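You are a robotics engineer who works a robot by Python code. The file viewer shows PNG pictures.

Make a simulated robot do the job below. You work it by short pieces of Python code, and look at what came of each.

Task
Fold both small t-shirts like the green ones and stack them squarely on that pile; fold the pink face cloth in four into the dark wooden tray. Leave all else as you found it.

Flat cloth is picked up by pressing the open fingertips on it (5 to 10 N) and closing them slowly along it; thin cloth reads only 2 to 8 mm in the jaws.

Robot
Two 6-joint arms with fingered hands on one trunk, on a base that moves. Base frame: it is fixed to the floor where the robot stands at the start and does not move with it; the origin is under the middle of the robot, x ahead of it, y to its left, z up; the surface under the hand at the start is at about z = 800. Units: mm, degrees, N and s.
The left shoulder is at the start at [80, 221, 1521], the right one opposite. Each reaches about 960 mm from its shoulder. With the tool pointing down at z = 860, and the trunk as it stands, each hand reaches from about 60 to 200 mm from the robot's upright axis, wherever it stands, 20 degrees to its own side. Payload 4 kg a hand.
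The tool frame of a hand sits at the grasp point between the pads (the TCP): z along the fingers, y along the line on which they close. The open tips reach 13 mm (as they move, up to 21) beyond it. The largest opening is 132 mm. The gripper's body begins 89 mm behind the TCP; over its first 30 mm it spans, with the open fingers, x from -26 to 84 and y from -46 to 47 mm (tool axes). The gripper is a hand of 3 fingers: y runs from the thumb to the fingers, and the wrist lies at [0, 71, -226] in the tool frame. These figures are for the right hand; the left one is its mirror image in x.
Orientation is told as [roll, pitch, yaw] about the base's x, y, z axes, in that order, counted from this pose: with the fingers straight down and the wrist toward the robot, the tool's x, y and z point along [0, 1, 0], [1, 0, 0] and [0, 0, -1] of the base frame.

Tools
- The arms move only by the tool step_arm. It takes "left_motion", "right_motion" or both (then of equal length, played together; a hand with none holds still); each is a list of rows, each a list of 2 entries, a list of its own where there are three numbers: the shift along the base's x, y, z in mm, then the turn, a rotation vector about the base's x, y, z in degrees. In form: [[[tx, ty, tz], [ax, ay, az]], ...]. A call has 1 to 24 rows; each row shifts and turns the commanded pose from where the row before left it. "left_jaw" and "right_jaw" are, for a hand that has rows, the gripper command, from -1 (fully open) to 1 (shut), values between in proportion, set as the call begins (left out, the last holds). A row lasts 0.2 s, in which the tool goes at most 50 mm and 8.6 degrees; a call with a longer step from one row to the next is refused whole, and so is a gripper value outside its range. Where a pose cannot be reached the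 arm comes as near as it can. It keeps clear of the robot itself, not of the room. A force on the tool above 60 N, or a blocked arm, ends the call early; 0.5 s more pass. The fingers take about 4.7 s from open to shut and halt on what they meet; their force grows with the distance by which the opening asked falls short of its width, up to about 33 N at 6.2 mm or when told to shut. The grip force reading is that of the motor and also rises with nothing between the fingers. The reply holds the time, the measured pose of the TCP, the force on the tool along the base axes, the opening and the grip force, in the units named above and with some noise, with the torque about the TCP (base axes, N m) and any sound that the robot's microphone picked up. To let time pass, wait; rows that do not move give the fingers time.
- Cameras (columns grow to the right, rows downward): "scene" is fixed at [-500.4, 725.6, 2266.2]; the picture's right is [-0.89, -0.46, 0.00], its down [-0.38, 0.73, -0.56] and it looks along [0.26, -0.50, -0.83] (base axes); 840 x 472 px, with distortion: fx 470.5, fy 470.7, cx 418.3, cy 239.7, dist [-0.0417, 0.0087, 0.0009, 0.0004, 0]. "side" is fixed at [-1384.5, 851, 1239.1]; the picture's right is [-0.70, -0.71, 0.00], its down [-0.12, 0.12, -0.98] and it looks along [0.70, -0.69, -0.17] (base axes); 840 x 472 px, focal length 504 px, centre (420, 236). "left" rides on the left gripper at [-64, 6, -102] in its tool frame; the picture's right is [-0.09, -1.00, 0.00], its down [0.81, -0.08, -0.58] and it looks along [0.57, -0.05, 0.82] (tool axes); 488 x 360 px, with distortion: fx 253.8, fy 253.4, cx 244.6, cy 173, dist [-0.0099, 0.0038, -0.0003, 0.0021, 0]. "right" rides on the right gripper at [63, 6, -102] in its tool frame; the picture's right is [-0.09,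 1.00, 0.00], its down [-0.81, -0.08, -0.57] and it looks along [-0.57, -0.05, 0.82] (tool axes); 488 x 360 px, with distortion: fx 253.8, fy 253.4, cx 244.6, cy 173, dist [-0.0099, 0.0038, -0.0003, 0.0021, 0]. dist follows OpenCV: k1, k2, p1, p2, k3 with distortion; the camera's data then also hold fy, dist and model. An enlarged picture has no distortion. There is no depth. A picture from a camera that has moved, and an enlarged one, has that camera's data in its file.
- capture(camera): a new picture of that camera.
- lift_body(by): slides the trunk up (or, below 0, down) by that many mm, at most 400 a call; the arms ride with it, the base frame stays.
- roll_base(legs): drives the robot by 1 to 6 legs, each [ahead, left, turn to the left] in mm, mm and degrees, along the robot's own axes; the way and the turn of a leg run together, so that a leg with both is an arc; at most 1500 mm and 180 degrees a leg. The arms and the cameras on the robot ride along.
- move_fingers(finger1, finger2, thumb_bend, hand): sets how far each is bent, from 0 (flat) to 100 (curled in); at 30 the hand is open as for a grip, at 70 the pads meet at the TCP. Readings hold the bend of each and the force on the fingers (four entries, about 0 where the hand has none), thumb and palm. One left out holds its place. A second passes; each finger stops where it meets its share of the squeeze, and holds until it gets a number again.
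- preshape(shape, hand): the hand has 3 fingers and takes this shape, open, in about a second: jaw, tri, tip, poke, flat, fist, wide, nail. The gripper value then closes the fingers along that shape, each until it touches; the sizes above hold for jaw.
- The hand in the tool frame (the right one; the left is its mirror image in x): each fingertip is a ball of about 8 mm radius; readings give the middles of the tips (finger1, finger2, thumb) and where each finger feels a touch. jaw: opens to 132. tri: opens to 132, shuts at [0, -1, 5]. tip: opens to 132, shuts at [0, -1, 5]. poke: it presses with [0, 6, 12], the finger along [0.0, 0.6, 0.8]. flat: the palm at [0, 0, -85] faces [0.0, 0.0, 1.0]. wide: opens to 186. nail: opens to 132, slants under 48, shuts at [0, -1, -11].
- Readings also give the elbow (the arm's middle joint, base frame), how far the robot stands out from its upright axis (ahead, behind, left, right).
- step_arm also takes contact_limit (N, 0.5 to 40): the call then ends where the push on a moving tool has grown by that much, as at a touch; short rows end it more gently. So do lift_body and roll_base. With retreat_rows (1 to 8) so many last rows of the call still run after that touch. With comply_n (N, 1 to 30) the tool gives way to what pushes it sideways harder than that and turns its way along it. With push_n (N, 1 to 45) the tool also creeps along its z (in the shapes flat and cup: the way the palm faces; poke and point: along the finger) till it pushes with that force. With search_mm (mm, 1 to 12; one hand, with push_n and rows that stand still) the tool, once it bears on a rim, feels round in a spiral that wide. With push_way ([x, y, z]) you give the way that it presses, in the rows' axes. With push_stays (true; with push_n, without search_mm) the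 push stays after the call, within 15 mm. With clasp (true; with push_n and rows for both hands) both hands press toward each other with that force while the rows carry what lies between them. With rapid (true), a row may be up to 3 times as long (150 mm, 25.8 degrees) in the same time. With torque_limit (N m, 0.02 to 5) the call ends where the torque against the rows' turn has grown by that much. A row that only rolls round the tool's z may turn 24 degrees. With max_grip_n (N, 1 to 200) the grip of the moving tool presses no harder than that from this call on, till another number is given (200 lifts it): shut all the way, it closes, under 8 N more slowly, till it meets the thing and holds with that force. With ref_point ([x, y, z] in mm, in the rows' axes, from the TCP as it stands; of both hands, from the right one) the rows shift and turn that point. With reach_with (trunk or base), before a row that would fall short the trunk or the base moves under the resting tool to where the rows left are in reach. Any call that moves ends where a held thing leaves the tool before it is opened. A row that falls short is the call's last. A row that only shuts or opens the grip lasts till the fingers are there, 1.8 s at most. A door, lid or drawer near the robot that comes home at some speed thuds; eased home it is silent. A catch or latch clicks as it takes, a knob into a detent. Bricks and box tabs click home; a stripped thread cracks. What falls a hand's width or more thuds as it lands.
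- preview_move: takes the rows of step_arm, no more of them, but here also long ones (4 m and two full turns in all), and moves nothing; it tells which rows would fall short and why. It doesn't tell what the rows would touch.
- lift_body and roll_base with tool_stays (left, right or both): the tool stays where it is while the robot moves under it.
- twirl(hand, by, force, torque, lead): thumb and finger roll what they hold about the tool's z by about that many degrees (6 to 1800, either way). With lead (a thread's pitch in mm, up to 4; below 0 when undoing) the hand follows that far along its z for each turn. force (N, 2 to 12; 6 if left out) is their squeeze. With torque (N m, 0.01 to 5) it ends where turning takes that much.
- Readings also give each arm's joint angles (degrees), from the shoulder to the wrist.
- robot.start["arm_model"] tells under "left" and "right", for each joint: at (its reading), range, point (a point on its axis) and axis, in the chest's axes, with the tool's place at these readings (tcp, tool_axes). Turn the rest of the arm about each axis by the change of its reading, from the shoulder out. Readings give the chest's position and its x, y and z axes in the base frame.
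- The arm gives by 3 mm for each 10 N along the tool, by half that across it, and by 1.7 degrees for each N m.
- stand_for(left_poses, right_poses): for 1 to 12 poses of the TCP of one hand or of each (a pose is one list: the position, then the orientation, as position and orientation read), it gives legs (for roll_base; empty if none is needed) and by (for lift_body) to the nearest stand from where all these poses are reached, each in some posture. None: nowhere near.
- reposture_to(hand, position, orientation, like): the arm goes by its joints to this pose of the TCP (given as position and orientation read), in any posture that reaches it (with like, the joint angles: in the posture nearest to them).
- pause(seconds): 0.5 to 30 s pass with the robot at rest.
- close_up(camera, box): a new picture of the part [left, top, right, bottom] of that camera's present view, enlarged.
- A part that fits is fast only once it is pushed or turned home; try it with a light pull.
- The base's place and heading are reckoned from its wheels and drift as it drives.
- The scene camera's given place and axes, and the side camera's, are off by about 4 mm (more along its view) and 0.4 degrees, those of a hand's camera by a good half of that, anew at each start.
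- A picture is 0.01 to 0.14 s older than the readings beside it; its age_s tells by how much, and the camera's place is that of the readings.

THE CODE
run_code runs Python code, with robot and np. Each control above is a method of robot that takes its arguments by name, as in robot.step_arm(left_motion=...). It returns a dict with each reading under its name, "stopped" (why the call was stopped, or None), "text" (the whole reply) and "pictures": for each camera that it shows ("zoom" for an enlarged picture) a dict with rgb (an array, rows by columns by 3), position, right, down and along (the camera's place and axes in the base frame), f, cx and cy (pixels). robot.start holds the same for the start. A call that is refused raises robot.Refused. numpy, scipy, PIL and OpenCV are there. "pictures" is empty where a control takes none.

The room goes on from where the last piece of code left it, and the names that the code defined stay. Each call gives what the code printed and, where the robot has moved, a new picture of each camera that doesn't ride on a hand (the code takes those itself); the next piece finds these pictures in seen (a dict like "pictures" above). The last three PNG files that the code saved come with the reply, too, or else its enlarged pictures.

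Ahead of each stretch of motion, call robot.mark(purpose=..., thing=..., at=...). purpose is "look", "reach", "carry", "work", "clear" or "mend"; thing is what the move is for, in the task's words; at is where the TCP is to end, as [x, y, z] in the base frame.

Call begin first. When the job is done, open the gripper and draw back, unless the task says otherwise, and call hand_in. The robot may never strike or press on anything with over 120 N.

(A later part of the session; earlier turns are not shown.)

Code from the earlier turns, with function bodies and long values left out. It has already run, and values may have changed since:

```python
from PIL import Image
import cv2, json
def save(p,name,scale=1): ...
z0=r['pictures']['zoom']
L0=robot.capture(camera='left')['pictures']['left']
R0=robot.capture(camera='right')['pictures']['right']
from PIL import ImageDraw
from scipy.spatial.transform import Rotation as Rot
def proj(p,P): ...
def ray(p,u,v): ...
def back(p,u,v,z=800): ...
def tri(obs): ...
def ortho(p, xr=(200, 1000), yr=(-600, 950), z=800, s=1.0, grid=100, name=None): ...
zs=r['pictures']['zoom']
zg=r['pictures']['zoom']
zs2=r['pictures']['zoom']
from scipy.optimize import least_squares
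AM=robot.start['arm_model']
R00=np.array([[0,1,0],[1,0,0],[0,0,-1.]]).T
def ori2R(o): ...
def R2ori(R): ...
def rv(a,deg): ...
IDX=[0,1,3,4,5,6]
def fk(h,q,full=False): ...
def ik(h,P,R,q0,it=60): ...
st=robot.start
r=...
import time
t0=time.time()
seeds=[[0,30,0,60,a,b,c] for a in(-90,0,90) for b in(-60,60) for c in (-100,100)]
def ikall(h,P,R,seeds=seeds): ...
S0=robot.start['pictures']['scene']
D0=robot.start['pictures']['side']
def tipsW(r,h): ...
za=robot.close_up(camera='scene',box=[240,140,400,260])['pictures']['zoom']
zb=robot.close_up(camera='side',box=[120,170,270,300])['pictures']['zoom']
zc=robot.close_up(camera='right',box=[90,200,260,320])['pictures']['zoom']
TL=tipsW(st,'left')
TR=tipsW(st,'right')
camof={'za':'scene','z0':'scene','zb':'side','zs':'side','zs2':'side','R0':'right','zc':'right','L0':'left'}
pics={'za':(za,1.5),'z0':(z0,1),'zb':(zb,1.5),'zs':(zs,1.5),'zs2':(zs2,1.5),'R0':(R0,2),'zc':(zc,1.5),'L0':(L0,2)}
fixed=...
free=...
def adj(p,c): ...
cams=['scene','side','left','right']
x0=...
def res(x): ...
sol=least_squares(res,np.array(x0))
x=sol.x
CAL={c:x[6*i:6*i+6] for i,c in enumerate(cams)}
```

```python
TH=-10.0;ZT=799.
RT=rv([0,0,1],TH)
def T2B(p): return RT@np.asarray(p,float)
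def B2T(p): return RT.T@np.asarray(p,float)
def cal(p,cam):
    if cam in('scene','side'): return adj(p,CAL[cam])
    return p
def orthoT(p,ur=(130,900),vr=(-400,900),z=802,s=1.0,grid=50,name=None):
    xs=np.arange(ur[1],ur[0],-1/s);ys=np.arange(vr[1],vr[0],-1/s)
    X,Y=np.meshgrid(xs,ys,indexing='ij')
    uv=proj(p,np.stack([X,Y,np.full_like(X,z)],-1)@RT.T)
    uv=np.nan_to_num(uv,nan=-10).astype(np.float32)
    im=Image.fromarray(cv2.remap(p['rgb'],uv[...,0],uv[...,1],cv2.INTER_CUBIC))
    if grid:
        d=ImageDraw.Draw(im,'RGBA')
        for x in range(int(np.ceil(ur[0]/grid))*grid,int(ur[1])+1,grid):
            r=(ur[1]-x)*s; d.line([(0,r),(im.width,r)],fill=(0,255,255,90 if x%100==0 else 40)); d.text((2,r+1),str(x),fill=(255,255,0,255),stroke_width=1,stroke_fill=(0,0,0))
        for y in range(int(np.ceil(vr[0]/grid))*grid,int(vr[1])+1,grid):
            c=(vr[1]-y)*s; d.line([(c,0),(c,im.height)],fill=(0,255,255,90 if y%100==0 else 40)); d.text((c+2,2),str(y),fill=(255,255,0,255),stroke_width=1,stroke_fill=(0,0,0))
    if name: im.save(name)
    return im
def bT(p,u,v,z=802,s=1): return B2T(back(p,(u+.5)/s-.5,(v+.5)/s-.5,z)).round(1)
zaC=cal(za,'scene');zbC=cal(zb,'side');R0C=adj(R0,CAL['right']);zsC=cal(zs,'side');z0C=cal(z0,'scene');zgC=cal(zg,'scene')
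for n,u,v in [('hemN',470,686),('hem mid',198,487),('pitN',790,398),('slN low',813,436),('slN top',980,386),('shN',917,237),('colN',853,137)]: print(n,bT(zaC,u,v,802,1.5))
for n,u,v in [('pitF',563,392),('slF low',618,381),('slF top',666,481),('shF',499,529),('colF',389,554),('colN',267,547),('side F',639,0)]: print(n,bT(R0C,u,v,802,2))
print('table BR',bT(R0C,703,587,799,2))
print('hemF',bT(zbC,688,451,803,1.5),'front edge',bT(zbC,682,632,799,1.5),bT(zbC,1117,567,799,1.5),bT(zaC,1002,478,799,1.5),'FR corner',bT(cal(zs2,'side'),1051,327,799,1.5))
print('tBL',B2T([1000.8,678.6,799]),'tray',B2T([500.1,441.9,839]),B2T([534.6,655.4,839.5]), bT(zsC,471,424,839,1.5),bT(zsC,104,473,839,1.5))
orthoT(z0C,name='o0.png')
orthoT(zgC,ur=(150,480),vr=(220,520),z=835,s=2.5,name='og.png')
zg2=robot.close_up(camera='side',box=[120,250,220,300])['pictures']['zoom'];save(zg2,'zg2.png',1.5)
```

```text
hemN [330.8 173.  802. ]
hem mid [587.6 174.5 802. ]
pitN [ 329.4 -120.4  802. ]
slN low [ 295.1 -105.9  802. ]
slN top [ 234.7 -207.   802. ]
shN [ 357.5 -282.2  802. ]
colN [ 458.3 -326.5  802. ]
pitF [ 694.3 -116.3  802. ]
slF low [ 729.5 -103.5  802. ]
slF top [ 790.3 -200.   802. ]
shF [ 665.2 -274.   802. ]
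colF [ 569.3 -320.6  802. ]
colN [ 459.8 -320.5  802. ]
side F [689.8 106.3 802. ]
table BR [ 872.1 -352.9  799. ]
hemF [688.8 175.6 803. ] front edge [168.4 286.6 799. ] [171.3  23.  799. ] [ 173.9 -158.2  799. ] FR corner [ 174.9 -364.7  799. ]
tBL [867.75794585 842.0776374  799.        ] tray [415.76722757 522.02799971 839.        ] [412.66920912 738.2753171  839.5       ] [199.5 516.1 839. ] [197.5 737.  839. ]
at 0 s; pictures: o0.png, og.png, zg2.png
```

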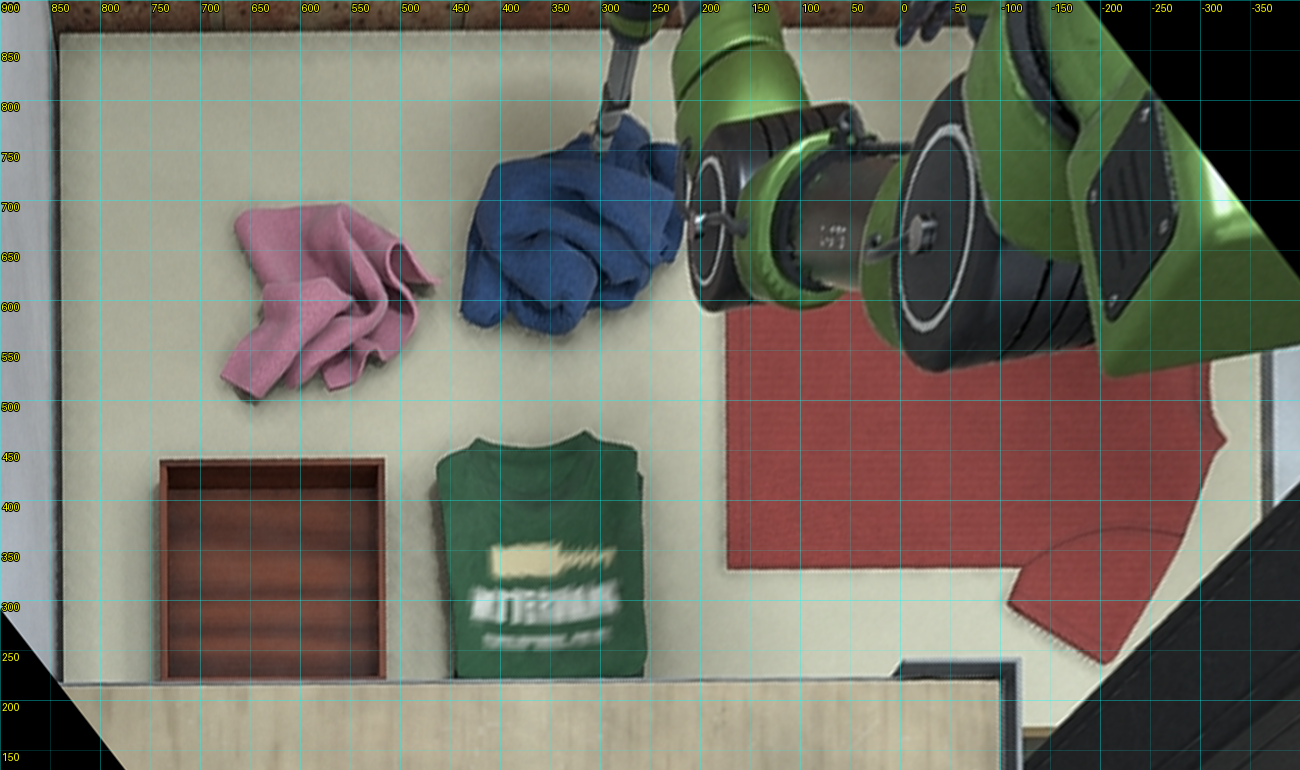

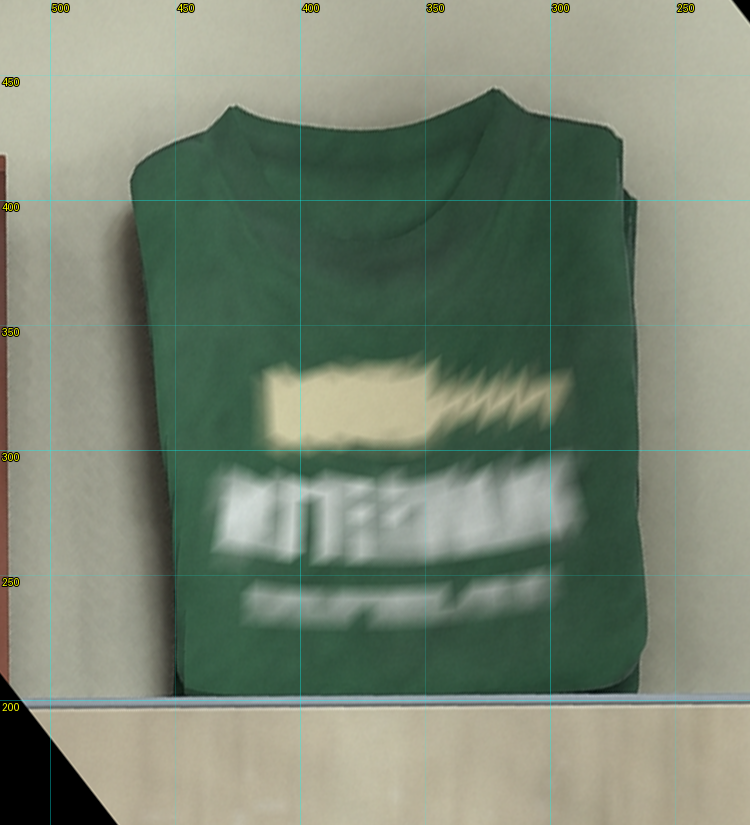

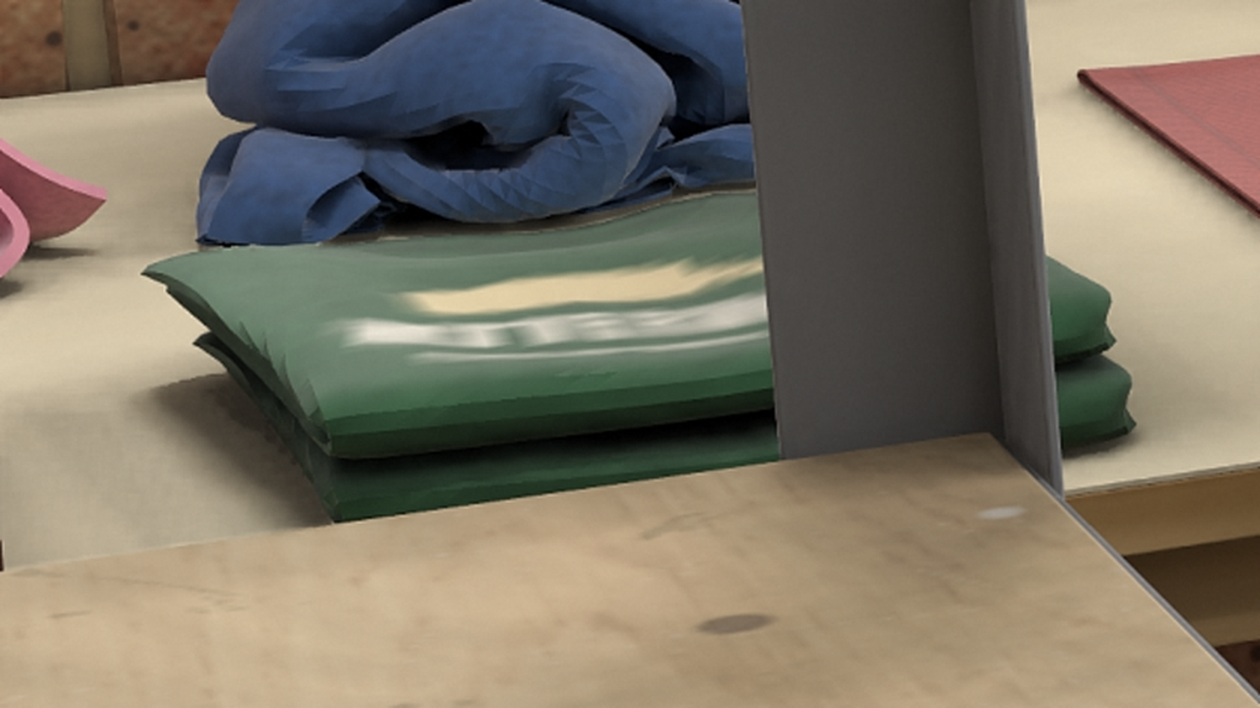

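```python
from scipy.spatial.transform import Slerp
from scipy.interpolate import PchipInterpolator
LAST=dict(robot.start)
def upd(r):
    for k,v in r.items():
        if k!='pictures':LAST[k]=v
    return r
def pose(h): # in table frame
    return B2T(LAST[h+'_position']),RT.T@ori2R(LAST[h+'_orientation'])
def Rh(az,fw=0,lf=0):
    "table frame; az: direction thumb->fingers; fw: tips lean to +u; lf: tips lean to +v"
    return rv([1,0,0],lf)@rv([0,1,0],-fw)@rv([0,0,1],az)@R00
def dense(h,wps,n=200,start=None):
    P0,R0_=pose(h) if start is None else start
    Ps=np.array([P0]+[np.array(w[0],float) for w in wps]);Rs=[R0_]+[w[1] for w in wps]
    return Ps,Rs
def plan(paths,v=40,w=7.5,ease=True,starts={},nrows=None):
    "paths: {hand:[(P,R),...]} same number of waypoints; returns rows and poses"
    D={h:dense(h,p,start=starts.get(h)) for h,p in paths.items()}
    m=len(next(iter(paths.values())))
    seg=np.zeros(m)
    for h,(Ps,Rs) in D.items():
        for i in range(m):
            seg[i]=max(seg[i],np.linalg.norm(Ps[i+1]-Ps[i])/v,np.degrees(Rot.from_matrix(Rs[i+1]@Rs[i].T).magnitude())/w,1e-3)
    tk=np.r_[0,np.cumsum(seg)]
    N=nrows or max(1,int(np.ceil(tk[-1]+(1 if ease and tk[-1]>1.5 else 0))))
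    while True:
        sp=np.ones(N)
        if ease and N>2: sp[0]=sp[-1]=0.5
        ts=np.r_[0,np.cumsum(sp)]/sp.sum()*tk[-1];ts[-1]=tk[-1]
        rows={};poses={};ok=True
        for h,(Ps,Rs) in D.items():
            P=PchipInterpolator(tk,Ps)(ts) if m>1 else Ps[0]+np.outer(ts/tk[-1],Ps[1]-Ps[0])
            R=Slerp(tk,Rot.from_matrix(np.array(Rs)))(np.clip(ts,0,tk[-1])).as_matrix()
            rr=[]
            for i in range(N):
                d=RT@(P[i+1]-P[i]);a=RT@Rot.from_matrix(R[i+1]@R[i].T).as_rotvec(degrees=True)
                if np.linalg.norm(d)>49.5 or np.linalg.norm(a)>8.5:ok=False
                rr.append([d.round(2).tolist(),a.round(3).tolist()])
            rows[h]=rr;poses[h]=list(zip(P[1:],R[1:]))
        if ok:return rows,poses
        N+=1
def chest(dz=0,base=None):
    C=np.array(LAST['chest axes']).T;c=np.array(LAST['chest position'])+[0,0,dz]
    if base is not None: c=c+base
    return c,C
def simq(h,poses,dz=0,q0=None,base=None,verbose=True):
    c,C=chest(dz,base);q=np.array(LAST[h+'_joint angles'] if q0 is None else q0,float);worst=0;mm=np.full(6,999.);mj=0;W=[];E=[]
    for P,R in poses:
        qn,e,m=ik(h,C.T@(T2B(P)-c),C.T@RT@R,q);mj=max(mj,np.abs(qn-q).max());q=qn;worst=max(worst,e);mm=np.minimum(mm,m)
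        pts=fk(h,q,True)[2];W.append(B2T(C@pts[4]+c));E.append(B2T(C@pts[2]+c))
    W=np.array(W);E=np.array(E)
    if verbose:print(h,'err %.1f'%worst,'margins',mm.round(),'maxstep %.0f'%mj,'q',q.round(),'| wrist u<=%d v %d..%d'%(W[:,0].max(),W[:,1].min(),W[:,1].max()),'elbow u>=%d v %d..%d z>=%d'%(E[:,0].min(),E[:,1].min(),E[:,1].max(),E[:,2].min()))
    return q,worst,mm
def brief(r,hs=('left','right')):
    print('t',r['time_s'],'stopped:',r['stopped'])
    for h in hs:
        P,R=pose(h);print(' ',h,P.round(1),'az %.0f'%np.degrees(np.arctan2(R[1,1],R[0,1])),'zdir',R[:,2].round(2),'F',np.round(B2T(r[h+'_force']),1),'open',r[h+'_opening'],'grip',r[h+'_grip_force'],'ff',r[h+'_finger forces'])
    for l in r['text'].split('\n'):
        if any(k in l.lower() for k in('short','sound','heard','thud','left the','note','could','bump')):print('  !',l)
def run(rows,jaw={},show=True,**kw):
    N=len(next(iter(rows.values())));k=int(np.ceil(N/24));b=np.linspace(0,N,k+1).round().astype(int)
    for i in range(k):
        a={h+'_motion':r[b[i]:b[i+1]] for h,r in rows.items()}
        for h,j in jaw.items():a[h+'_jaw']=j
        r=upd(robot.step_arm(**a,**kw))
        if r['stopped']:break
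    if show:brief(r,list(rows))
    return r
def J(op): return float(np.clip(1-op/66.,-1,1))
def prev(rows):
    N=len(next(iter(rows.values())))
    if N>24:
        k=int(np.ceil(N/24));rr={}
        for h,r in rows.items():
            o=[]
            for i in range(0,N,k):
                d=np.sum([x[0] for x in r[i:i+k]],0);Q=Rot.identity()
                for x in r[i:i+k]:Q=Rot.from_rotvec(x[1],degrees=True)*Q
                o.append([d.tolist(),Q.as_rotvec(degrees=True).tolist()])
            rr[h]=o
        rows=rr
    print(robot.preview_move(**{h+'_motion':r for h,r in rows.items()})['text'])
def mark(p,t,at): robot.mark(purpose=p,thing=t,at=T2B(at).round().tolist())
# shelf unit on the right
p=cal(zs2,'side')
for z in(760,775,790):print(z,bT(p,1085,355,z,1.5),bT(p,1040,280,z,1.5),bT(p,1070,287,z,1.5), bT(R0C,577,585,z,2),bT(R0C,564,622,z,2))
print(pose('left'),pose('right'))
for dz in(-100,-130,-160):
    print(dz)
    for h,P,R in[('left',[675,143,822],Rh(-108)),('right',[765,-178,822],Rh(130)),('left',[548,143,830],Rh(-108,45)),('right',[455,-178,830],Rh(130,45)),('left',[345,143,822],Rh(-90)),('left',[480,143,830],Rh(-90)),('right',[260,-178,822],Rh(90)),('right',[260,-190,822],Rh(170)),('right',[570,-190,830],Rh(170))]:
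        c,C=chest(dz);o=ikall(h,C.T@(T2B(P)-c),C.T@RT@R)
        print(' ',h,P,[(a[0].round().tolist(),int(a[1])) for a in o])
```

```text
760 [ 223.5 -422.5  760. ] [ 491.7 -535.2  760. ] [ 450.7 -541.9  760. ] [ 767.3 -427.9  760. ] [ 766.7 -510.7  760. ]
775 [ 169.4 -390.6  775. ] [ 429.2 -499.8  775. ] [ 389.5 -506.3  775. ] [ 760.5 -402.   775. ] [ 759.9 -480.8  775. ]
790 [ 115.3 -358.7  790. ] [ 366.6 -464.4  790. ] [ 328.3 -470.7  790. ] [ 753.6 -376.1  790. ] [ 753.1 -450.8  790. ]
(array([678.13514419, 344.18588904, 989.6       ]), array([[-0.17266118,  0.86681265,  0.46778622],
       [ 0.98497051,  0.14972454,  0.08611421],
       [ 0.00460581,  0.47562421, -0.87963651]])) (array([632.71175911,  40.89046196, 965.4       ]), array([[-1.75366726e-01,  9.84501680e-01, -1.71828133e-03],
       [ 9.84503180e-01,  1.75366459e-01, -3.06072521e-04],
       [-2.11758237e-22, -1.74532837e-03, -9.99998477e-01]]))
-100
  left [675, 143, 822] []
  right [765, -178, 822] [([2.0, 44.0, 0.0, 29.0, -40.0, -57.0, -105.0], 27), ([2.0, 44.0, 0.0, 30.0, 140.0, 57.0, 75.0], 24)]
  left [548, 143, 830] [([-35.0, -1.0, 0.0, 86.0, -67.0, -67.0, -47.0], 48), ([-35.0, -1.0, 0.0, 86.0, 113.0, 67.0, 133.0], 38)]
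  right [455, -178, 830] [([-19.0, -30.0, 0.0, 106.0, -82.0, -57.0, -48.0], 35), ([-19.0, -30.0, 0.0, 106.0, 98.0, 57.0, 132.0], 35)]
  left [345, 143, 822] [([-38.0, -6.0, 0.0, 103.0, -38.0, -113.0, -73.0], 2), ([-38.0, -6.0, 0.0, 103.0, 142.0, 113.0, 107.0], 2)]
  left [480, 143, 830] [([-30.0, 13.0, 0.0, 81.0, -39.0, -106.0, -78.0], 8), ([-30.0, 13.0, 0.0, 82.0, 141.0, 106.0, 102.0], 8)]
  right [260, -178, 822] [([-24.0, -33.0, 0.0, 123.0, -35.0, -111.0, -63.0], 3), ([-24.0, -33.0, 0.0, 123.0, 145.0, 111.0, 117.0], 3)]
  right [260, -190, 822] [([-9.0, -48.0, 0.0, 128.0, -25.0, -47.0, -139.0], 17), ([-9.0, -48.0, 0.0, 128.0, 155.0, 47.0, 41.0], 9)]
  right [570, -190, 830] [([6.0, 0.0, 0.0, 98.0, -10.0, -59.0, -164.0], 8)]
-130
  left [675, 143, 822] [([-24.0, 52.0, 0.0, 20.0, -42.0, -74.0, -81.0], 18), ([-24.0, 52.0, 0.0, 21.0, 138.0, 74.0, 99.0], 18)]
  right [765, -178, 822] [([2.0, 41.0, 0.0, 41.0, -37.0, -63.0, -111.0], 39), ([2.0, 41.0, 0.0, 41.0, 143.0, 63.0, 69.0], 21)]
  left [548, 143, 830] [([-35.0, -2.0, 0.0, 91.0, -65.0, -69.0, -52.0], 46), ([-35.0, -2.0, 0.0, 91.0, 115.0, 69.0, 128.0], 44)]
  right [455, -178, 830] [([-19.0, -32.0, 0.0, 112.0, -79.0, -58.0, -54.0], 34), ([-19.0, -32.0, 0.0, 112.0, 101.0, 58.0, 126.0], 34)]
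  left [345, 143, 822] []
  left [480, 143, 830] [([-30.0, 13.0, 0.0, 86.0, -40.0, -110.0, -81.0], 4), ([-30.0, 13.0, 0.0, 86.0, 140.0, 110.0, 99.0], 4)]
  right [260, -178, 822] [([-24.0, -33.0, 0.0, 128.0, -36.0, -115.0, -66.0], 0), ([-24.0, -33.0, 0.0, 128.0, 144.0, 115.0, 114.0], 0)]
  right [260, -190, 822] [([-9.0, -49.0, 0.0, 134.0, -24.0, -51.0, -141.0], 13), ([-9.0, -49.0, 0.0, 134.0, 156.0, 51.0, 39.0], 7)]
  right [570, -190, 830] [([6.0, 1.0, 0.0, 102.0, -10.0, -64.0, -165.0], 7)]
-160
  left [675, 143, 822] [([-24.0, 47.0, 0.0, 36.0, -40.0, -82.0, -88.0], 33), ([-24.0, 46.0, 0.0, 36.0, 140.0, 82.0, 92.0], 24)]
  right [765, -178, 822] [([2.0, 39.0, 0.0, 49.0, -36.0, -69.0, -115.0], 46), ([2.0, 39.0, 0.0, 49.0, 144.0, 69.0, 65.0], 19)]
  left [548, 143, 830] [([-35.0, -2.0, 0.0, 97.0, -63.0, -71.0, -57.0], 43), ([-35.0, -2.0, 0.0, 97.0, 117.0, 71.0, 123.0], 43)]
  right [455, -178, 830] [([-19.0, -33.0, 0.0, 118.0, -76.0, -59.0, -59.0], 29), ([-19.0, -33.0, 0.0, 118.0, 104.0, 59.0, 121.0], 29)]
  left [345, 143, 822] []
  left [480, 143, 830] [([-30.0, 14.0, 0.0, 91.0, -41.0, -114.0, -84.0], 1), ([-30.0, 14.0, 0.0, 91.0, 139.0, 114.0, 96.0], 1)]
  right [260, -178, 822] []
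  right [260, -190, 822] [([-9.0, -50.0, 0.0, 139.0, -23.0, -55.0, -143.0], 7), ([-9.0, -50.0, 0.0, 139.0, 157.0, 55.0, 37.0], 6)]
  right [570, -190, 830] [([6.0, 1.0, 0.0, 107.0, -9.0, -69.0, -166.0], 6)]
at 0 s; pictures: none, as the robot has not moved
```

```python
paths={'left':[([672,260,1015],Rh(-50,15)),([670,140,1020],Rh(-108))],'right':[([700,-60,1000],Rh(70,8)),([760,-172,1020],Rh(130))]}
rows,poses=plan(paths)
print(len(rows['left']))
for h in rows:simq(h,poses[h])
prev(rows)
```

```text
18
left err 0.4 margins [ 82.  81.  46. 124.   7.  78.] maxstep 6 q [-25.  43.   0.  48. -40. -89. -94.] | wrist u<=657 v 72..329 elbow u>=297 v 159..273 z>=1248
right err 12.4 margins [ 93.  71.  19. 124.   0.  53.] maxstep 8 q [   2.   38.    0.   58.  -34.  -75. -119.] | wrist u<=714 v -117..52 elbow u>=370 v -166..-74 z>=1246
right hand would fall short: row 3, 5 (row 3: joint 5 at its end (1 is at the shoulder); short by 15.0 mm and 7.0 degrees; another posture of the arm reaches the last pose; with reach_with the robot looks for a place from which the rows are in reach)
left fingertips at the last pose, as now bent (base frame): [[637.0, -39.0, 1016.0], [659.0, -50.0, 1016.0], [718.0, 87.0, 1017.0]]
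right fingertips at the last pose, as now bent (base frame): [[668.0, -244.0, 1017.0], [689.0, -232.0, 1017.0], [753.0, -367.0, 1018.0]]
at 0 s; pictures: scene, side
```

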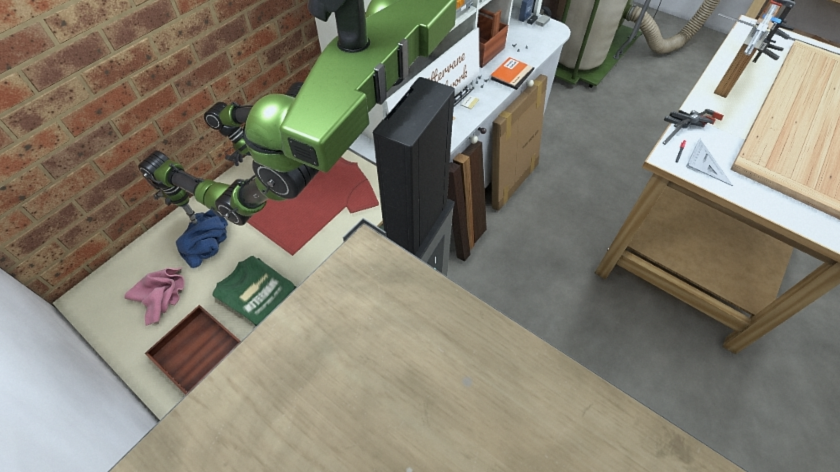

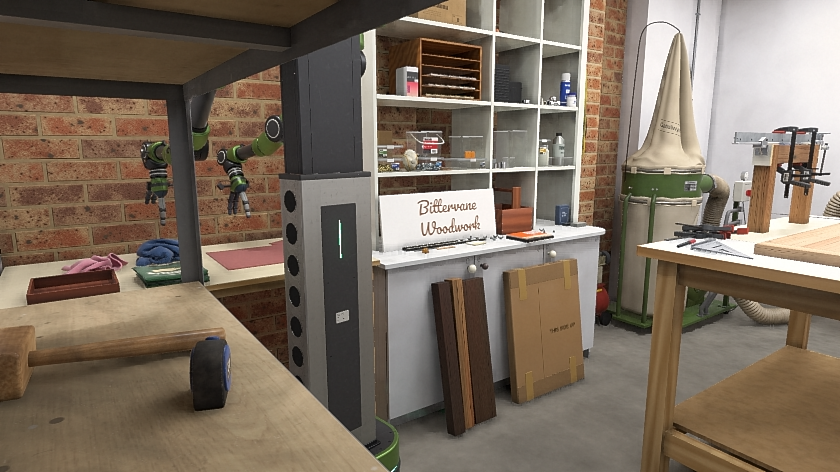

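```python
paths={'left':[([675,300,1005],Rh(-22,22)),([672,230,1015],Rh(-60,12)),([670,140,1020],Rh(-108))],'right':[([675,0,975],Rh(38,14)),([720,-80,1000],Rh(80,10)),([760,-172,1020],Rh(130))]}
rows,poses=plan(paths)
e=[simq(h,poses[h])[1] for h in rows]
assert max(e)<2
mark('reach','red t-shirt',[675,143,822])
r=run(rows,jaw={'left':J(42),'right':J(42)})
r=upd(robot.lift_body(by=-130));brief(r)
print(r['left_fingertips'],r['right_fingertips'],r['chest position'])
def cap(c): return cal(robot.capture(camera=c)['pictures'][c],c)
def zoom(c,box): return cal(robot.close_up(camera=c,box=box)['pictures']['zoom'],c)
def side(ims,name):
    ims=[Image.fromarray(i['rgb']) if isinstance(i,dict) else i for i in ims]
    o=Image.new('RGB',(sum(i.width for i in ims)+4*(len(ims)-1),max(i.height for i in ims)));x=0
    for i in ims:o.paste(i,(x,0));x+=i.width+4
    o.save(name);return o
def big(p,s=1.5):
    im=Image.fromarray(p['rgb']);return im.resize((int(im.width*s),int(im.height*s)),Image.LANCZOS)
L1=cap('left');R1=cap('right')
side([big(L1),big(R1)],'h.png')
side([orthoT(L1,(560,780),(30,250),s=3),orthoT(R1,(640,860),(-290,-70),s=3)],'ho.png')
```

```text
left err 0.4 margins [ 82.  81.  46. 124.   7.  78.] maxstep 6 q [-25.  43.   0.  48. -40. -89. -94.] | wrist u<=659 v 72..329 elbow u>=297 v 159..273 z>=1248
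right err 3.8 margins [ 93.  73.  22. 124.   0.  53.] maxstep 9 q [   2.   38.    0.   58.  -34.  -75. -119.] | wrist u<=714 v -117..55 elbow u>=363 v -166..-75 z>=1246
Traceback (most recent call last):
  File "code10", line 5, in <module>
    assert max(e)<2
           ^^^^^^^^
AssertionError
at 0 s; pictures: none, as the robot has not moved
```

```python
def cap(c): return cal(robot.capture(camera=c)['pictures'][c],c)
def zoom(c,box): return cal(robot.close_up(camera=c,box=box)['pictures']['zoom'],c)
def side(ims,name):
    ims=[Image.fromarray(i['rgb']) if isinstance(i,dict) else i for i in ims]
    o=Image.new('RGB',(sum(i.width for i in ims)+4*(len(ims)-1),max(i.height for i in ims)));x=0
    for i in ims:o.paste(i,(x,0));x+=i.width+4
    o.save(name);return o
def big(p,s=1.5):
    im=Image.fromarray(p['rgb']);return im.resize((int(im.width*s),int(im.height*s)),Image.LANCZOS)
paths={'left':[([675,300,1005],Rh(-22,22)),([672,230,1015],Rh(-60,12)),([670,140,1020],Rh(-108))],'right':[([690,5,972],Rh(36,18)),([730,-80,1000],Rh(80,12)),([760,-172,1020],Rh(130))]}
rows,poses=plan(paths)
e=[simq(h,poses[h])[1] for h in rows]
assert max(e)<3
mark('reach','red t-shirt',[675,143,822])
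r=run(rows,jaw={'left':J(42),'right':J(42)})
r=upd(robot.lift_body(by=-130));brief(r)
print(r['left_fingertips'],r['right_fingertips'],r['chest position'])
L1=cap('left');R1=cap('right')
side([big(L1),big(R1)],'h.png')
side([orthoT(L1,(560,780),(30,250),s=3),orthoT(R1,(640,860),(-290,-70),s=3)],'ho.png')
```

```text
left err 0.4 margins [ 82.  81.  46. 124.   7.  78.] maxstep 6 q [-25.  43.   0.  48. -40. -89. -94.] | wrist u<=659 v 72..329 elbow u>=297 v 159..273 z>=1248
right err 0.5 margins [ 93.  72.  20. 124.   3.  53.] maxstep 8 q [   2.   38.    0.   58.  -34.  -75. -119.] | wrist u<=714 v -117..57 elbow u>=364 v -166..-73 z>=1247
t 5.2 stopped: None
  left [ 669.2  139.1 1020.9] az -108 zdir [ 0.  0. -1.] F [-0.7  0.2  0.9] open 41.2 grip 0.2 ff [0.1, 0.0, 0.0, 0.0, 0.1, 0.0]
  right [ 757.9 -173.2 1021.2] az 130 zdir [ 0.  0. -1.] F [0.2 0.1 0.4] open 42.3 grip 0.2 ff [0.0, 0.0, 0.0, 0.0, 0.0, 0.0]
t 7.5 stopped: None
  left [668.1 139.6 891.8] az -108 zdir [ 0.  0. -1.] F [-0.7  0.2  0.8] open 41.2 grip 0.0 ff [0.0, 0.0, 0.0, 0.0, 0.1, 0.0]
  right [ 756.9 -173.3  892.1] az 130 zdir [-0.  0. -1.] F [0.4 0.2 0.5] open 42.3 grip 0.2 ff [0.1, 0.0, 0.1, 0.0, 0.1, 0.0]
[[-11.7, 28.1, 4.8], [11.5, 28.8, 5.1], [-0.4, -30.1, 4.0]] [[12.0, 29.1, 4.7], [-11.8, 28.5, 4.9], [-0.1, -30.3, 3.8]] [4.8, -1.0, 1390.7]
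at 7 s; pictures: scene, side, h.png, ho.png
```

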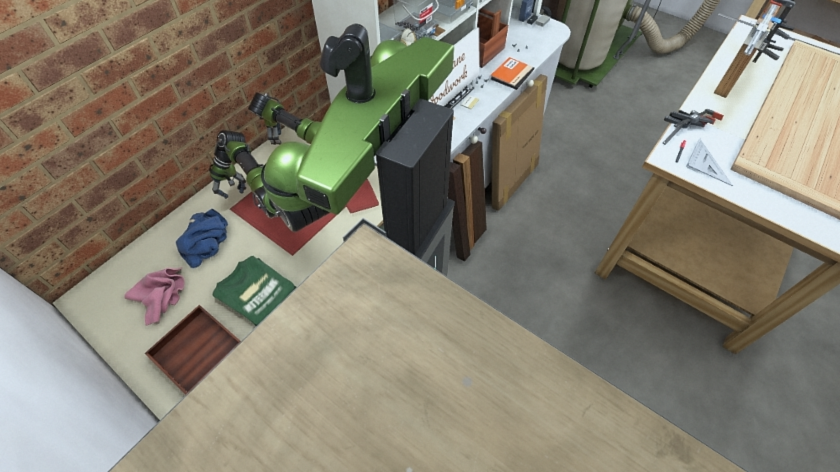

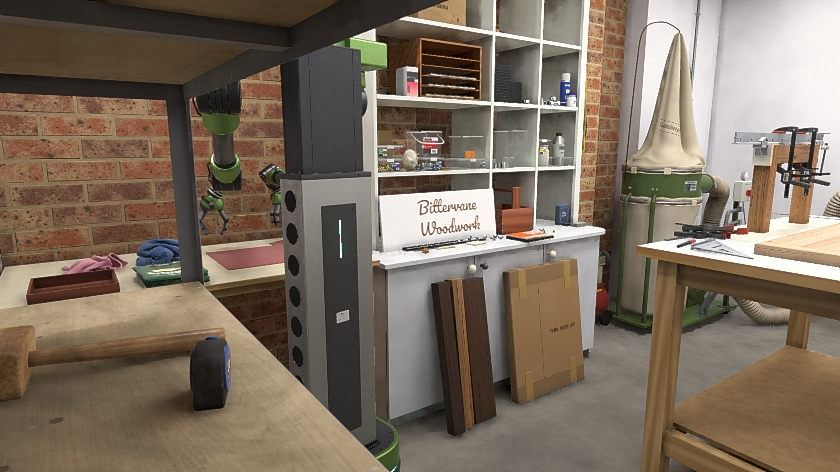

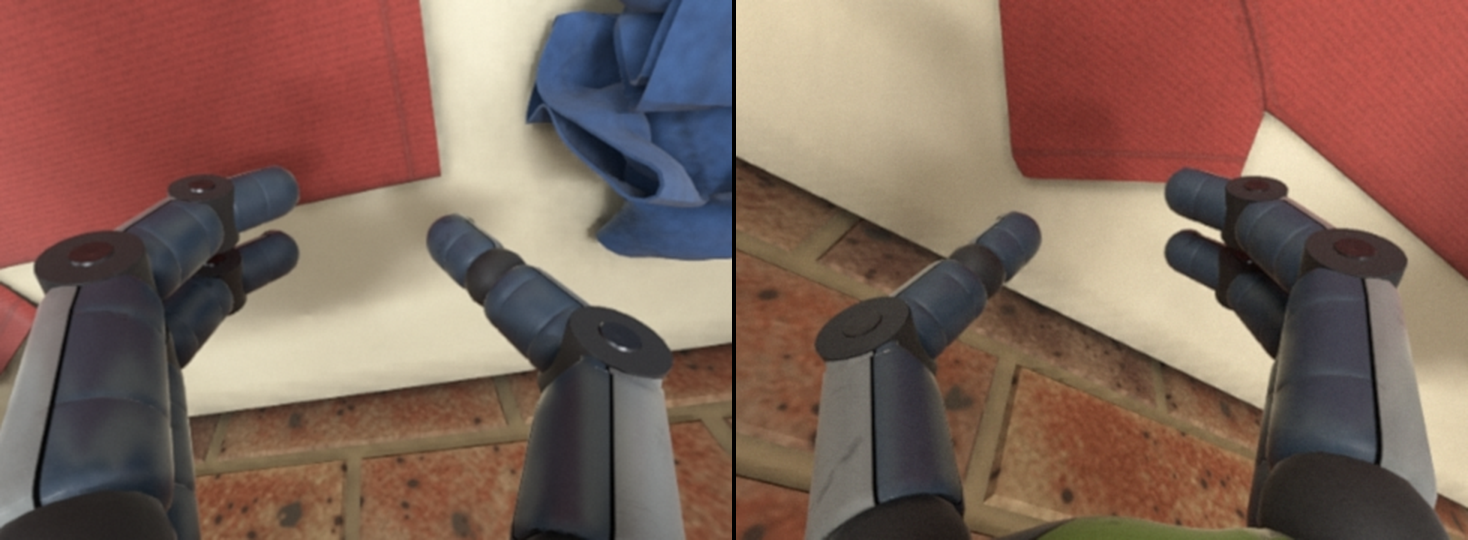

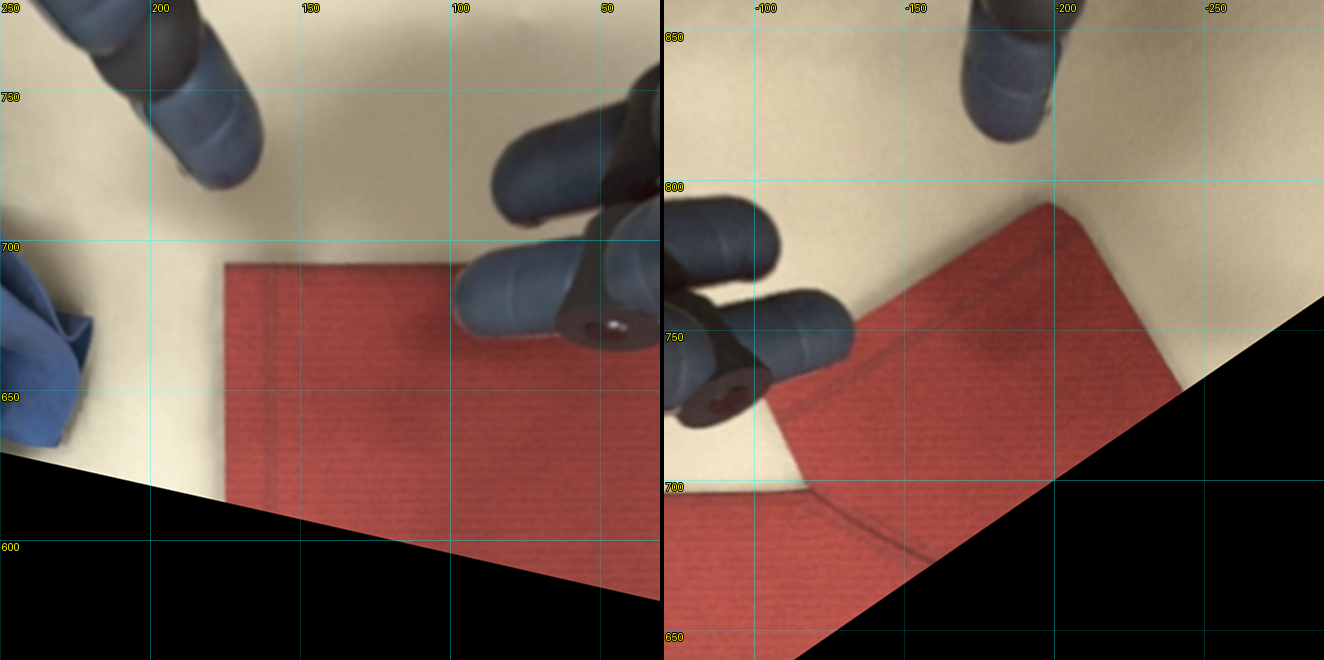

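```python
rows,poses=plan({'left':[([677,139,845],Rh(-103)),([678,139,821],Rh(-103))],'right':[([763,-175,845],Rh(130)),([764,-175,821],Rh(130))]},v=30)
r=run(rows)
Z=[[0,0,0],[0,0,0]]
r=run({'left':[Z]*4,'right':[Z]*4},push_n=6)
print(r['text'])
L2=cap('left');R2=cap('right')
side([big(L2),big(R2)],'h.png')
```

```text
t 9.2 stopped: None
  left [679.4 138.  830.2] az -103 zdir [-0. -0. -1.] F [-0.2 -0.   1.2] open 41.2 grip 0.0 ff [0.0, 0.1, 0.1, 0.0, 0.0, 0.0]
  right [ 764.  -174.2  819.9] az 130 zdir [-0.  0. -1.] F [ 0.9 -0.4  0.7] open 42.3 grip 0.0 ff [0.1, 0.0, 0.1, 0.0, 0.0, 0.0]
  ! left hand out of reach, approached as far as the arm can: row 4 (row 4: the arm is stretched; short by 11.0 mm and 0.0 degrees)
t 10.4 stopped: None
  left [677.8 138.7 827.6] az -103 zdir [-0. -0. -1.] F [-1.  -0.2  1.3] open 41.2 grip 0.1 ff [0.0, 0.0, 0.1, 0.0, 0.1, 0.0]
  right [ 764.6 -174.6  816.3] az 130 zdir [ 0.  0. -1.] F [-0.6  0.4  5.8] open 42.4 grip 0.1 ff [0.0, 0.0, 0.0, 0.1, 0.0, 0.0]
  ! left hand out of reach, approached as far as the arm can: row 3 (row 3: the arm is stretched; short by 0.0 mm and 0.0 degrees)
time_s: 10.4
left_position: [691.6, 18.9, 827.6]
left_orientation: [0.0, -0.1, -113.0]
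left_force: [-1.0, 0.0, 1.3]
left_mean force: [-0.8, -0.07, 1.2]
left_wrist_torque: [-0.02, -0.14, -0.03]
left_opening: 41.2
left_grip_force: 0.1
left_shape: jaw
left_bend: [57.0, 57.0, 57.0]
left_finger forces: [0.0, 0.0, 0.1, 0.0, 0.1, 0.0]
left_fingertips: [[-11.7, 28.1, 4.8], [11.5, 28.8, 5.1], [-0.4, -30.1, 4.0]]
left_joint angles: [-24.6, 57.9, 0.0, 9.3, -42.0, -73.6, -73.7]
left_elbow: [387.0, 80.0, 1223.0]
left hand out of reach, approached as far as the arm can: row 3 (row 3: the arm is stretched; short by 0.0 mm and 0.0 degrees)
right_position: [722.7, -304.7, 816.3]
right_orientation: [-0.1, -0.1, 119.9]
right_force: [-0.5, 0.5, 5.8]
right_mean force: [0.21, 0.13, 2.9]
right_wrist_torque: [-0.02, 0.07, -0.01]
right_opening: 42.4
right_grip_force: 0.1
right_shape: jaw
right_bend: [57.0, 57.0, 57.0]
right_finger forces: [0.0, 0.0, 0.0, 0.1, 0.0, 0.0]
right_fingertips: [[12.0, 29.1, 4.7], [-11.8, 28.5, 4.9], [-0.1, -30.3, 3.8]]
right_joint angles: [2.1, 40.1, 0.0, 42.3, -37.4, -63.8, -110.6]
right_elbow: [350.0, -231.0, 1127.0]
left joints allow a turn about the tool's z of: [80.0, 0.0]
right joints allow a turn about the tool's z of: [20.0, -40.0]
trunk travel left (down, up): [-643.0, 197.0]
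robot x, y, heading: [-2.0, 0.1, 0.0]
stands out: [770.0, 290.0, 320.0, 370.0]
chest position: [4.5, -0.8, 1389.7]
chest axes: [[1.0, 0.0, -0.0032], [0.0, 1.0, 0.0006], [0.0032, -0.0006, 1.0]]
at 10 s; pictures: scene, side, h.png
```

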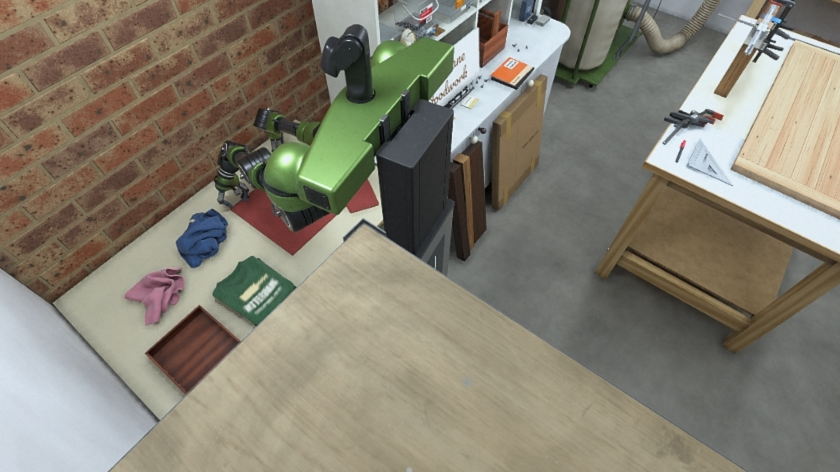

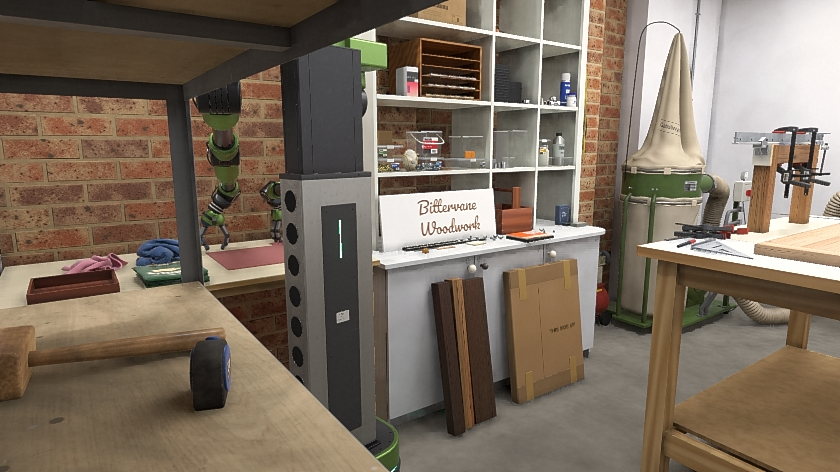

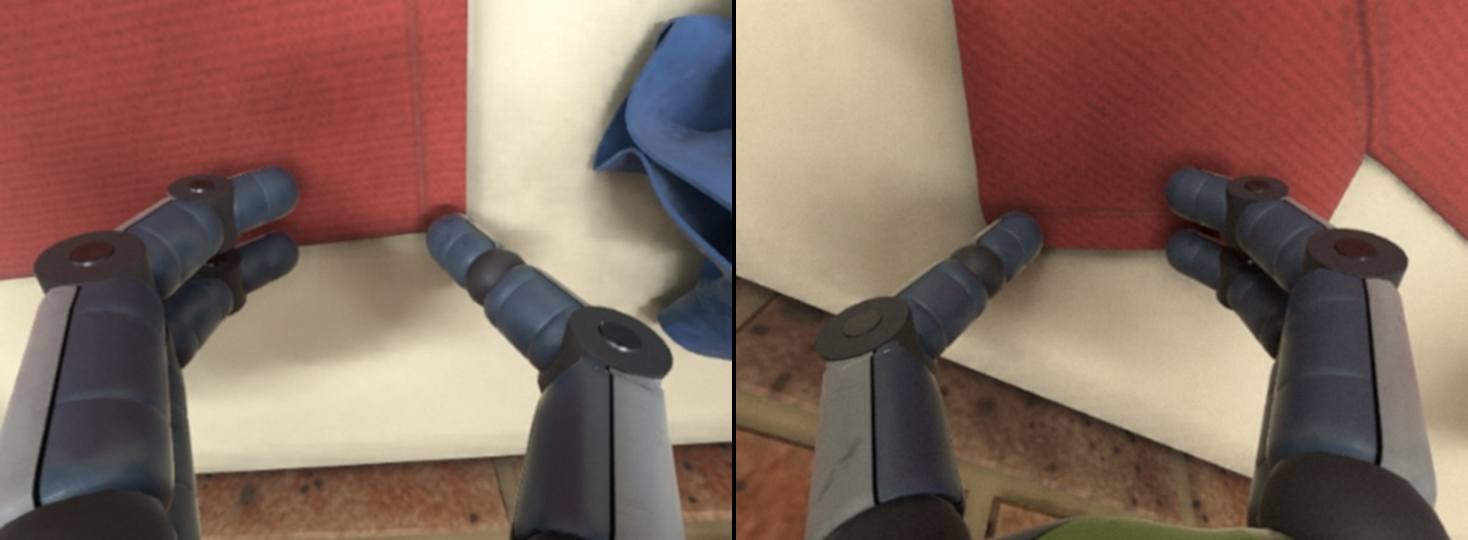

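```python
r=upd(robot.lift_body(by=-35,tool_stays='both'));brief(r)
dzl=819-pose('left')[0][2]
r=run({'left':[[[0,0,dzl],[0,0,0]]]+[Z]*3,'right':[Z]*4},push_n=6)
print(r['left_mean force'],r['right_mean force'])
```

```text
t 11.7 stopped: None
  left [677.6 139.  827.8] az -103 zdir [-0. -0. -1.] F [-0.6 -0.4  1.1] open 41.2 grip 0.1 ff [0.0, 0.1, 0.1, 0.0, 0.1, 0.0]
  right [ 764.6 -174.4  816.4] az 130 zdir [-0.    0.01 -1.  ] F [-0.6  0.4  5. ] open 42.6 grip 0.1 ff [0.1, 0.1, 0.0, 0.0, 0.1, 0.0]
t 12.3 stopped: None
  left [676.5 138.6 825.9] az -103 zdir [-0. -0. -1.] F [-0.7 -0.6  1.1] open 41.2 grip 0.0 ff [0.1, 0.1, 0.0, 0.1, 0.0, 0.0]
  right [ 764.6 -174.5  816.4] az 130 zdir [ 0.  0. -1.] F [-0.4  0.3  5.3] open 42.1 grip 0.0 ff [0.0, 0.0, 0.0, 0.1, 0.0, 0.0]
  ! left hand out of reach, approached as far as the arm can: row 1 (row 1: the arm is stretched; short by 7.0 mm and 0.0 degrees)
Traceback (most recent call last):
  File "code13", line 5, in <module>
    print(r['left_mean force'],r['right_mean force'])
          ~^^^^^^^^^^^^^^^^^^^
KeyError: 'left_mean force'
at 12 s; pictures: scene, side
```

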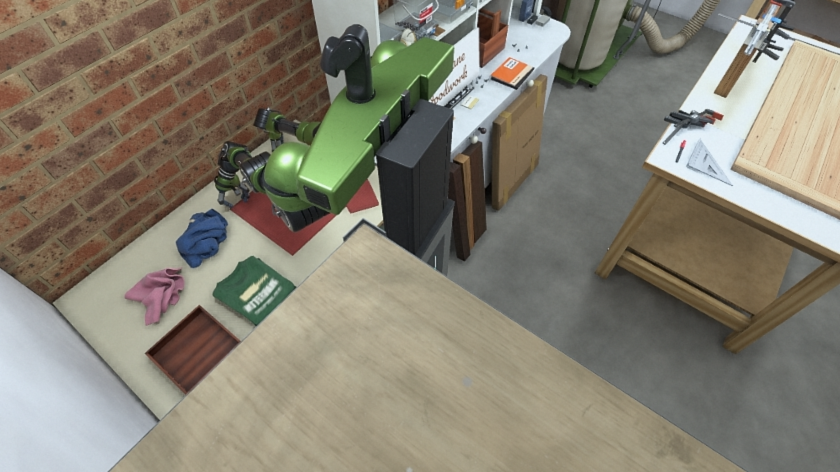

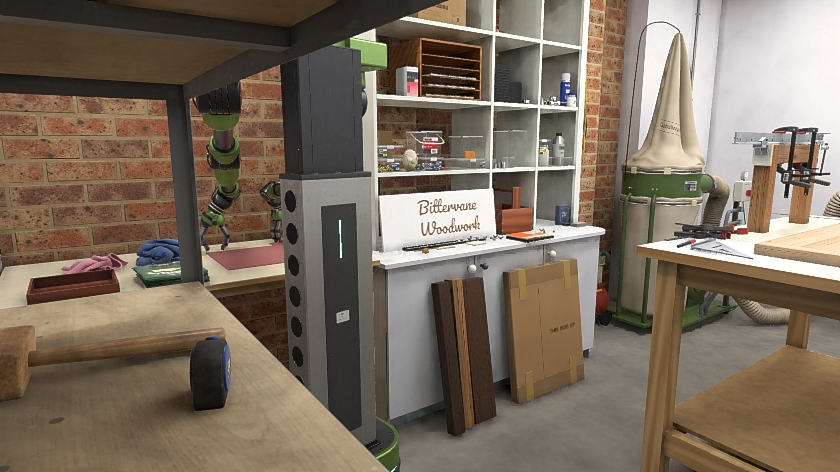

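```python
print(r['text'])
```

```text
time_s: 12.3
left_position: [690.3, 19.0, 825.9]
left_orientation: [0.0, -0.1, -113.0]
left_force: [-0.8, -0.5, 1.1]
left_wrist_torque: [0.06, -0.11, -0.02]
left_opening: 41.2
left_grip_force: 0.0
left_shape: jaw
left_bend: [57.0, 57.0, 57.0]
left_finger forces: [0.1, 0.1, 0.0, 0.1, 0.0, 0.0]
left_fingertips: [[-11.7, 28.1, 4.8], [11.5, 28.8, 5.1], [-0.4, -30.1, 4.0]]
left_joint angles: [-24.6, 55.7, 0.0, 13.6, -41.6, -75.2, -75.1]
left_elbow: [381.0, 83.0, 1210.0]
left hand out of reach, approached as far as the arm can: row 1 (row 1: the arm is stretched; short by 7.0 mm and 0.0 degrees)
right_position: [722.7, -304.6, 816.4]
right_orientation: [-0.1, -0.1, 119.9]
right_force: [-0.3, 0.4, 5.3]
right_wrist_torque: [0.03, 0.09, 0.01]
right_opening: 42.1
right_grip_force: 0.0
right_shape: jaw
right_bend: [57.0, 57.0, 57.0]
right_finger forces: [0.0, 0.0, 0.0, 0.1, 0.0, 0.0]
right_fingertips: [[12.0, 29.1, 4.7], [-11.8, 28.5, 4.9], [-0.1, -30.3, 3.8]]
right_joint angles: [2.1, 40.1, 0.0, 42.3, -37.3, -63.8, -110.6]
right_elbow: [350.0, -230.9, 1128.0]
left joints allow a turn about the tool's z of: [0.0, 0.0]
right joints allow a turn about the tool's z of: [20.0, -40.0]
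trunk travel left (down, up): [-643.0, 197.0]
robot x, y, heading: [-2.0, 0.1, 0.0]
stands out: [770.0, 290.0, 320.0, 370.0]
chest position: [4.4, -0.8, 1389.9]
chest axes: [[1.0, 0.0, -0.0031], [0.0, 1.0, 0.0006], [0.0031, -0.0006, 1.0]]
at 12 s; pictures: none, as the robot has not moved
```

```python
r=upd(robot.lift_body(by=-9,tool_stays='right'));brief(r);print([l for l in r['text'].split('\n') if not l.startswith(('left_','right_'))])
```

```text
t 13.4 stopped: None
  left [676.3 138.7 816.9] az -103 zdir [-0. -0. -1.] F [-0.4 -0.5  2.2] open 41.2 grip 0.1 ff [0.1, 0.0, 0.0, 0.0, 0.0, 0.1]
  right [ 764.3 -174.3  816.7] az 130 zdir [ 0.  0. -1.] F [0.8 0.6 5.4] open 40.9 grip 0.0 ff [0.1, 0.1, 0.1, 0.0, 0.0, 0.0]
['time_s: 13.4', 'trunk travel left (down, up): [-634.0, 206.0]', 'robot x, y, heading: [-2.0, 0.1, 0.0]', 'stands out: [770.0, 290.0, 320.0, 370.0]', 'chest position: [4.5, -0.9, 1381.3]', 'chest axes: [[1.0, 0.0001, -0.0033], [-0.0001, 1.0, 0.0006], [0.0033, -0.0006, 1.0]]']
at 13 s; pictures: scene, side
```

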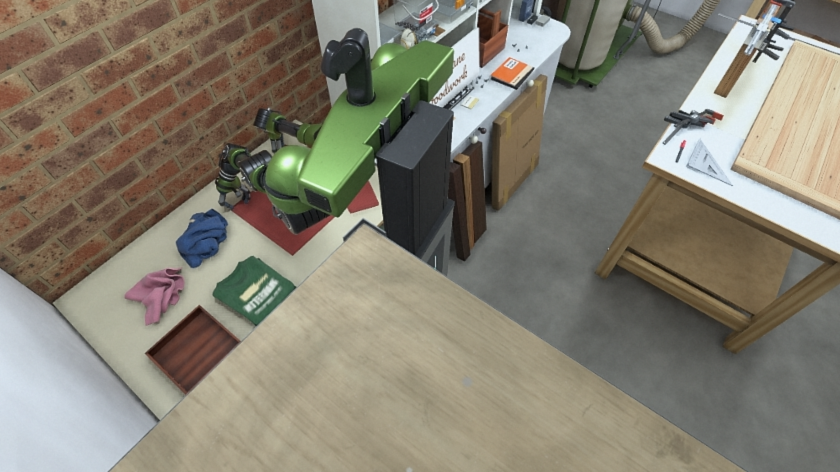

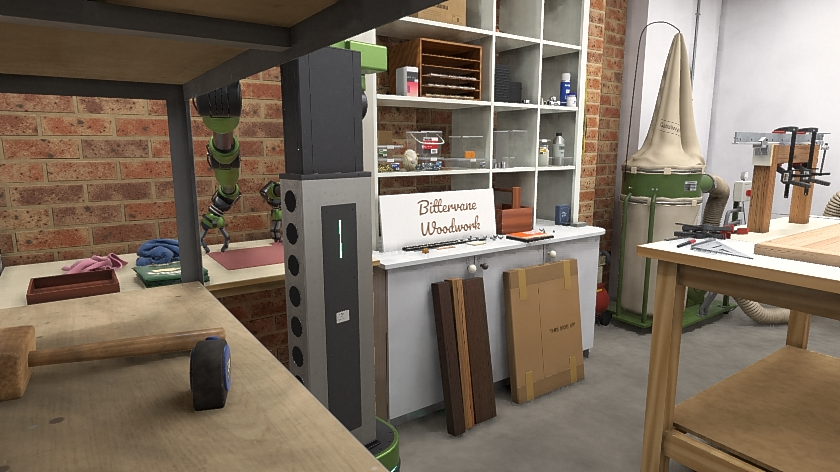

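```python
r=upd(robot.lift_body(by=-20,tool_stays='both'));brief(r);print([l for l in r['text'].split('\n') if not l.startswith(('left_','right_'))],r['left_joint angles'])
r=run({'left':[Z]*3,'right':[Z]*3},push_n=6)
```

```text
t 14.3 stopped: None
  left [676.3 138.8 816.5] az -103 zdir [-0. -0. -1.] F [-1.2 -0.4  2.5] open 41.9 grip 0.1 ff [0.0, 0.0, 0.1, 0.0, 0.1, 0.0]
  right [ 764.1 -174.5  816.5] az 130 zdir [ 0.  0. -1.] F [1.4 0.6 4.9] open 42.1 grip 0.1 ff [0.0, 0.0, 0.1, 0.1, 0.0, 0.1]
['time_s: 14.3', 'left hand out of reach, approached as far as the arm can: row 1', 'trunk travel left (down, up): [-626.0, 214.0]', 'robot x, y, heading: [-2.0, 0.1, 0.0]', 'stands out: [770.0, 290.0, 320.0, 370.0]', 'chest position: [4.4, -0.9, 1373.6]', 'chest axes: [[1.0, 0.0, -0.0031], [0.0, 1.0, 0.0007], [0.0031, -0.0007, 1.0]]'] [-24.6, 62.3, 0.0, 0.7, -42.9, -70.6, -70.8]
t 15.5 stopped: None
  left [677.  138.5 816.5] az -103 zdir [ 0.  0. -1.] F [-2.1  0.2  6.4] open 40.6 grip 0.0 ff [0.1, 0.0, 0.0, 0.0, 0.0, 0.0]
  right [ 764.7 -174.8  816.6] az 130 zdir [ 0.  0. -1.] F [0.1 0.4 5.5] open 41.9 grip 0.1 ff [0.1, 0.0, 0.0, 0.0, 0.0, 0.1]
at 16 s; pictures: scene, side
```

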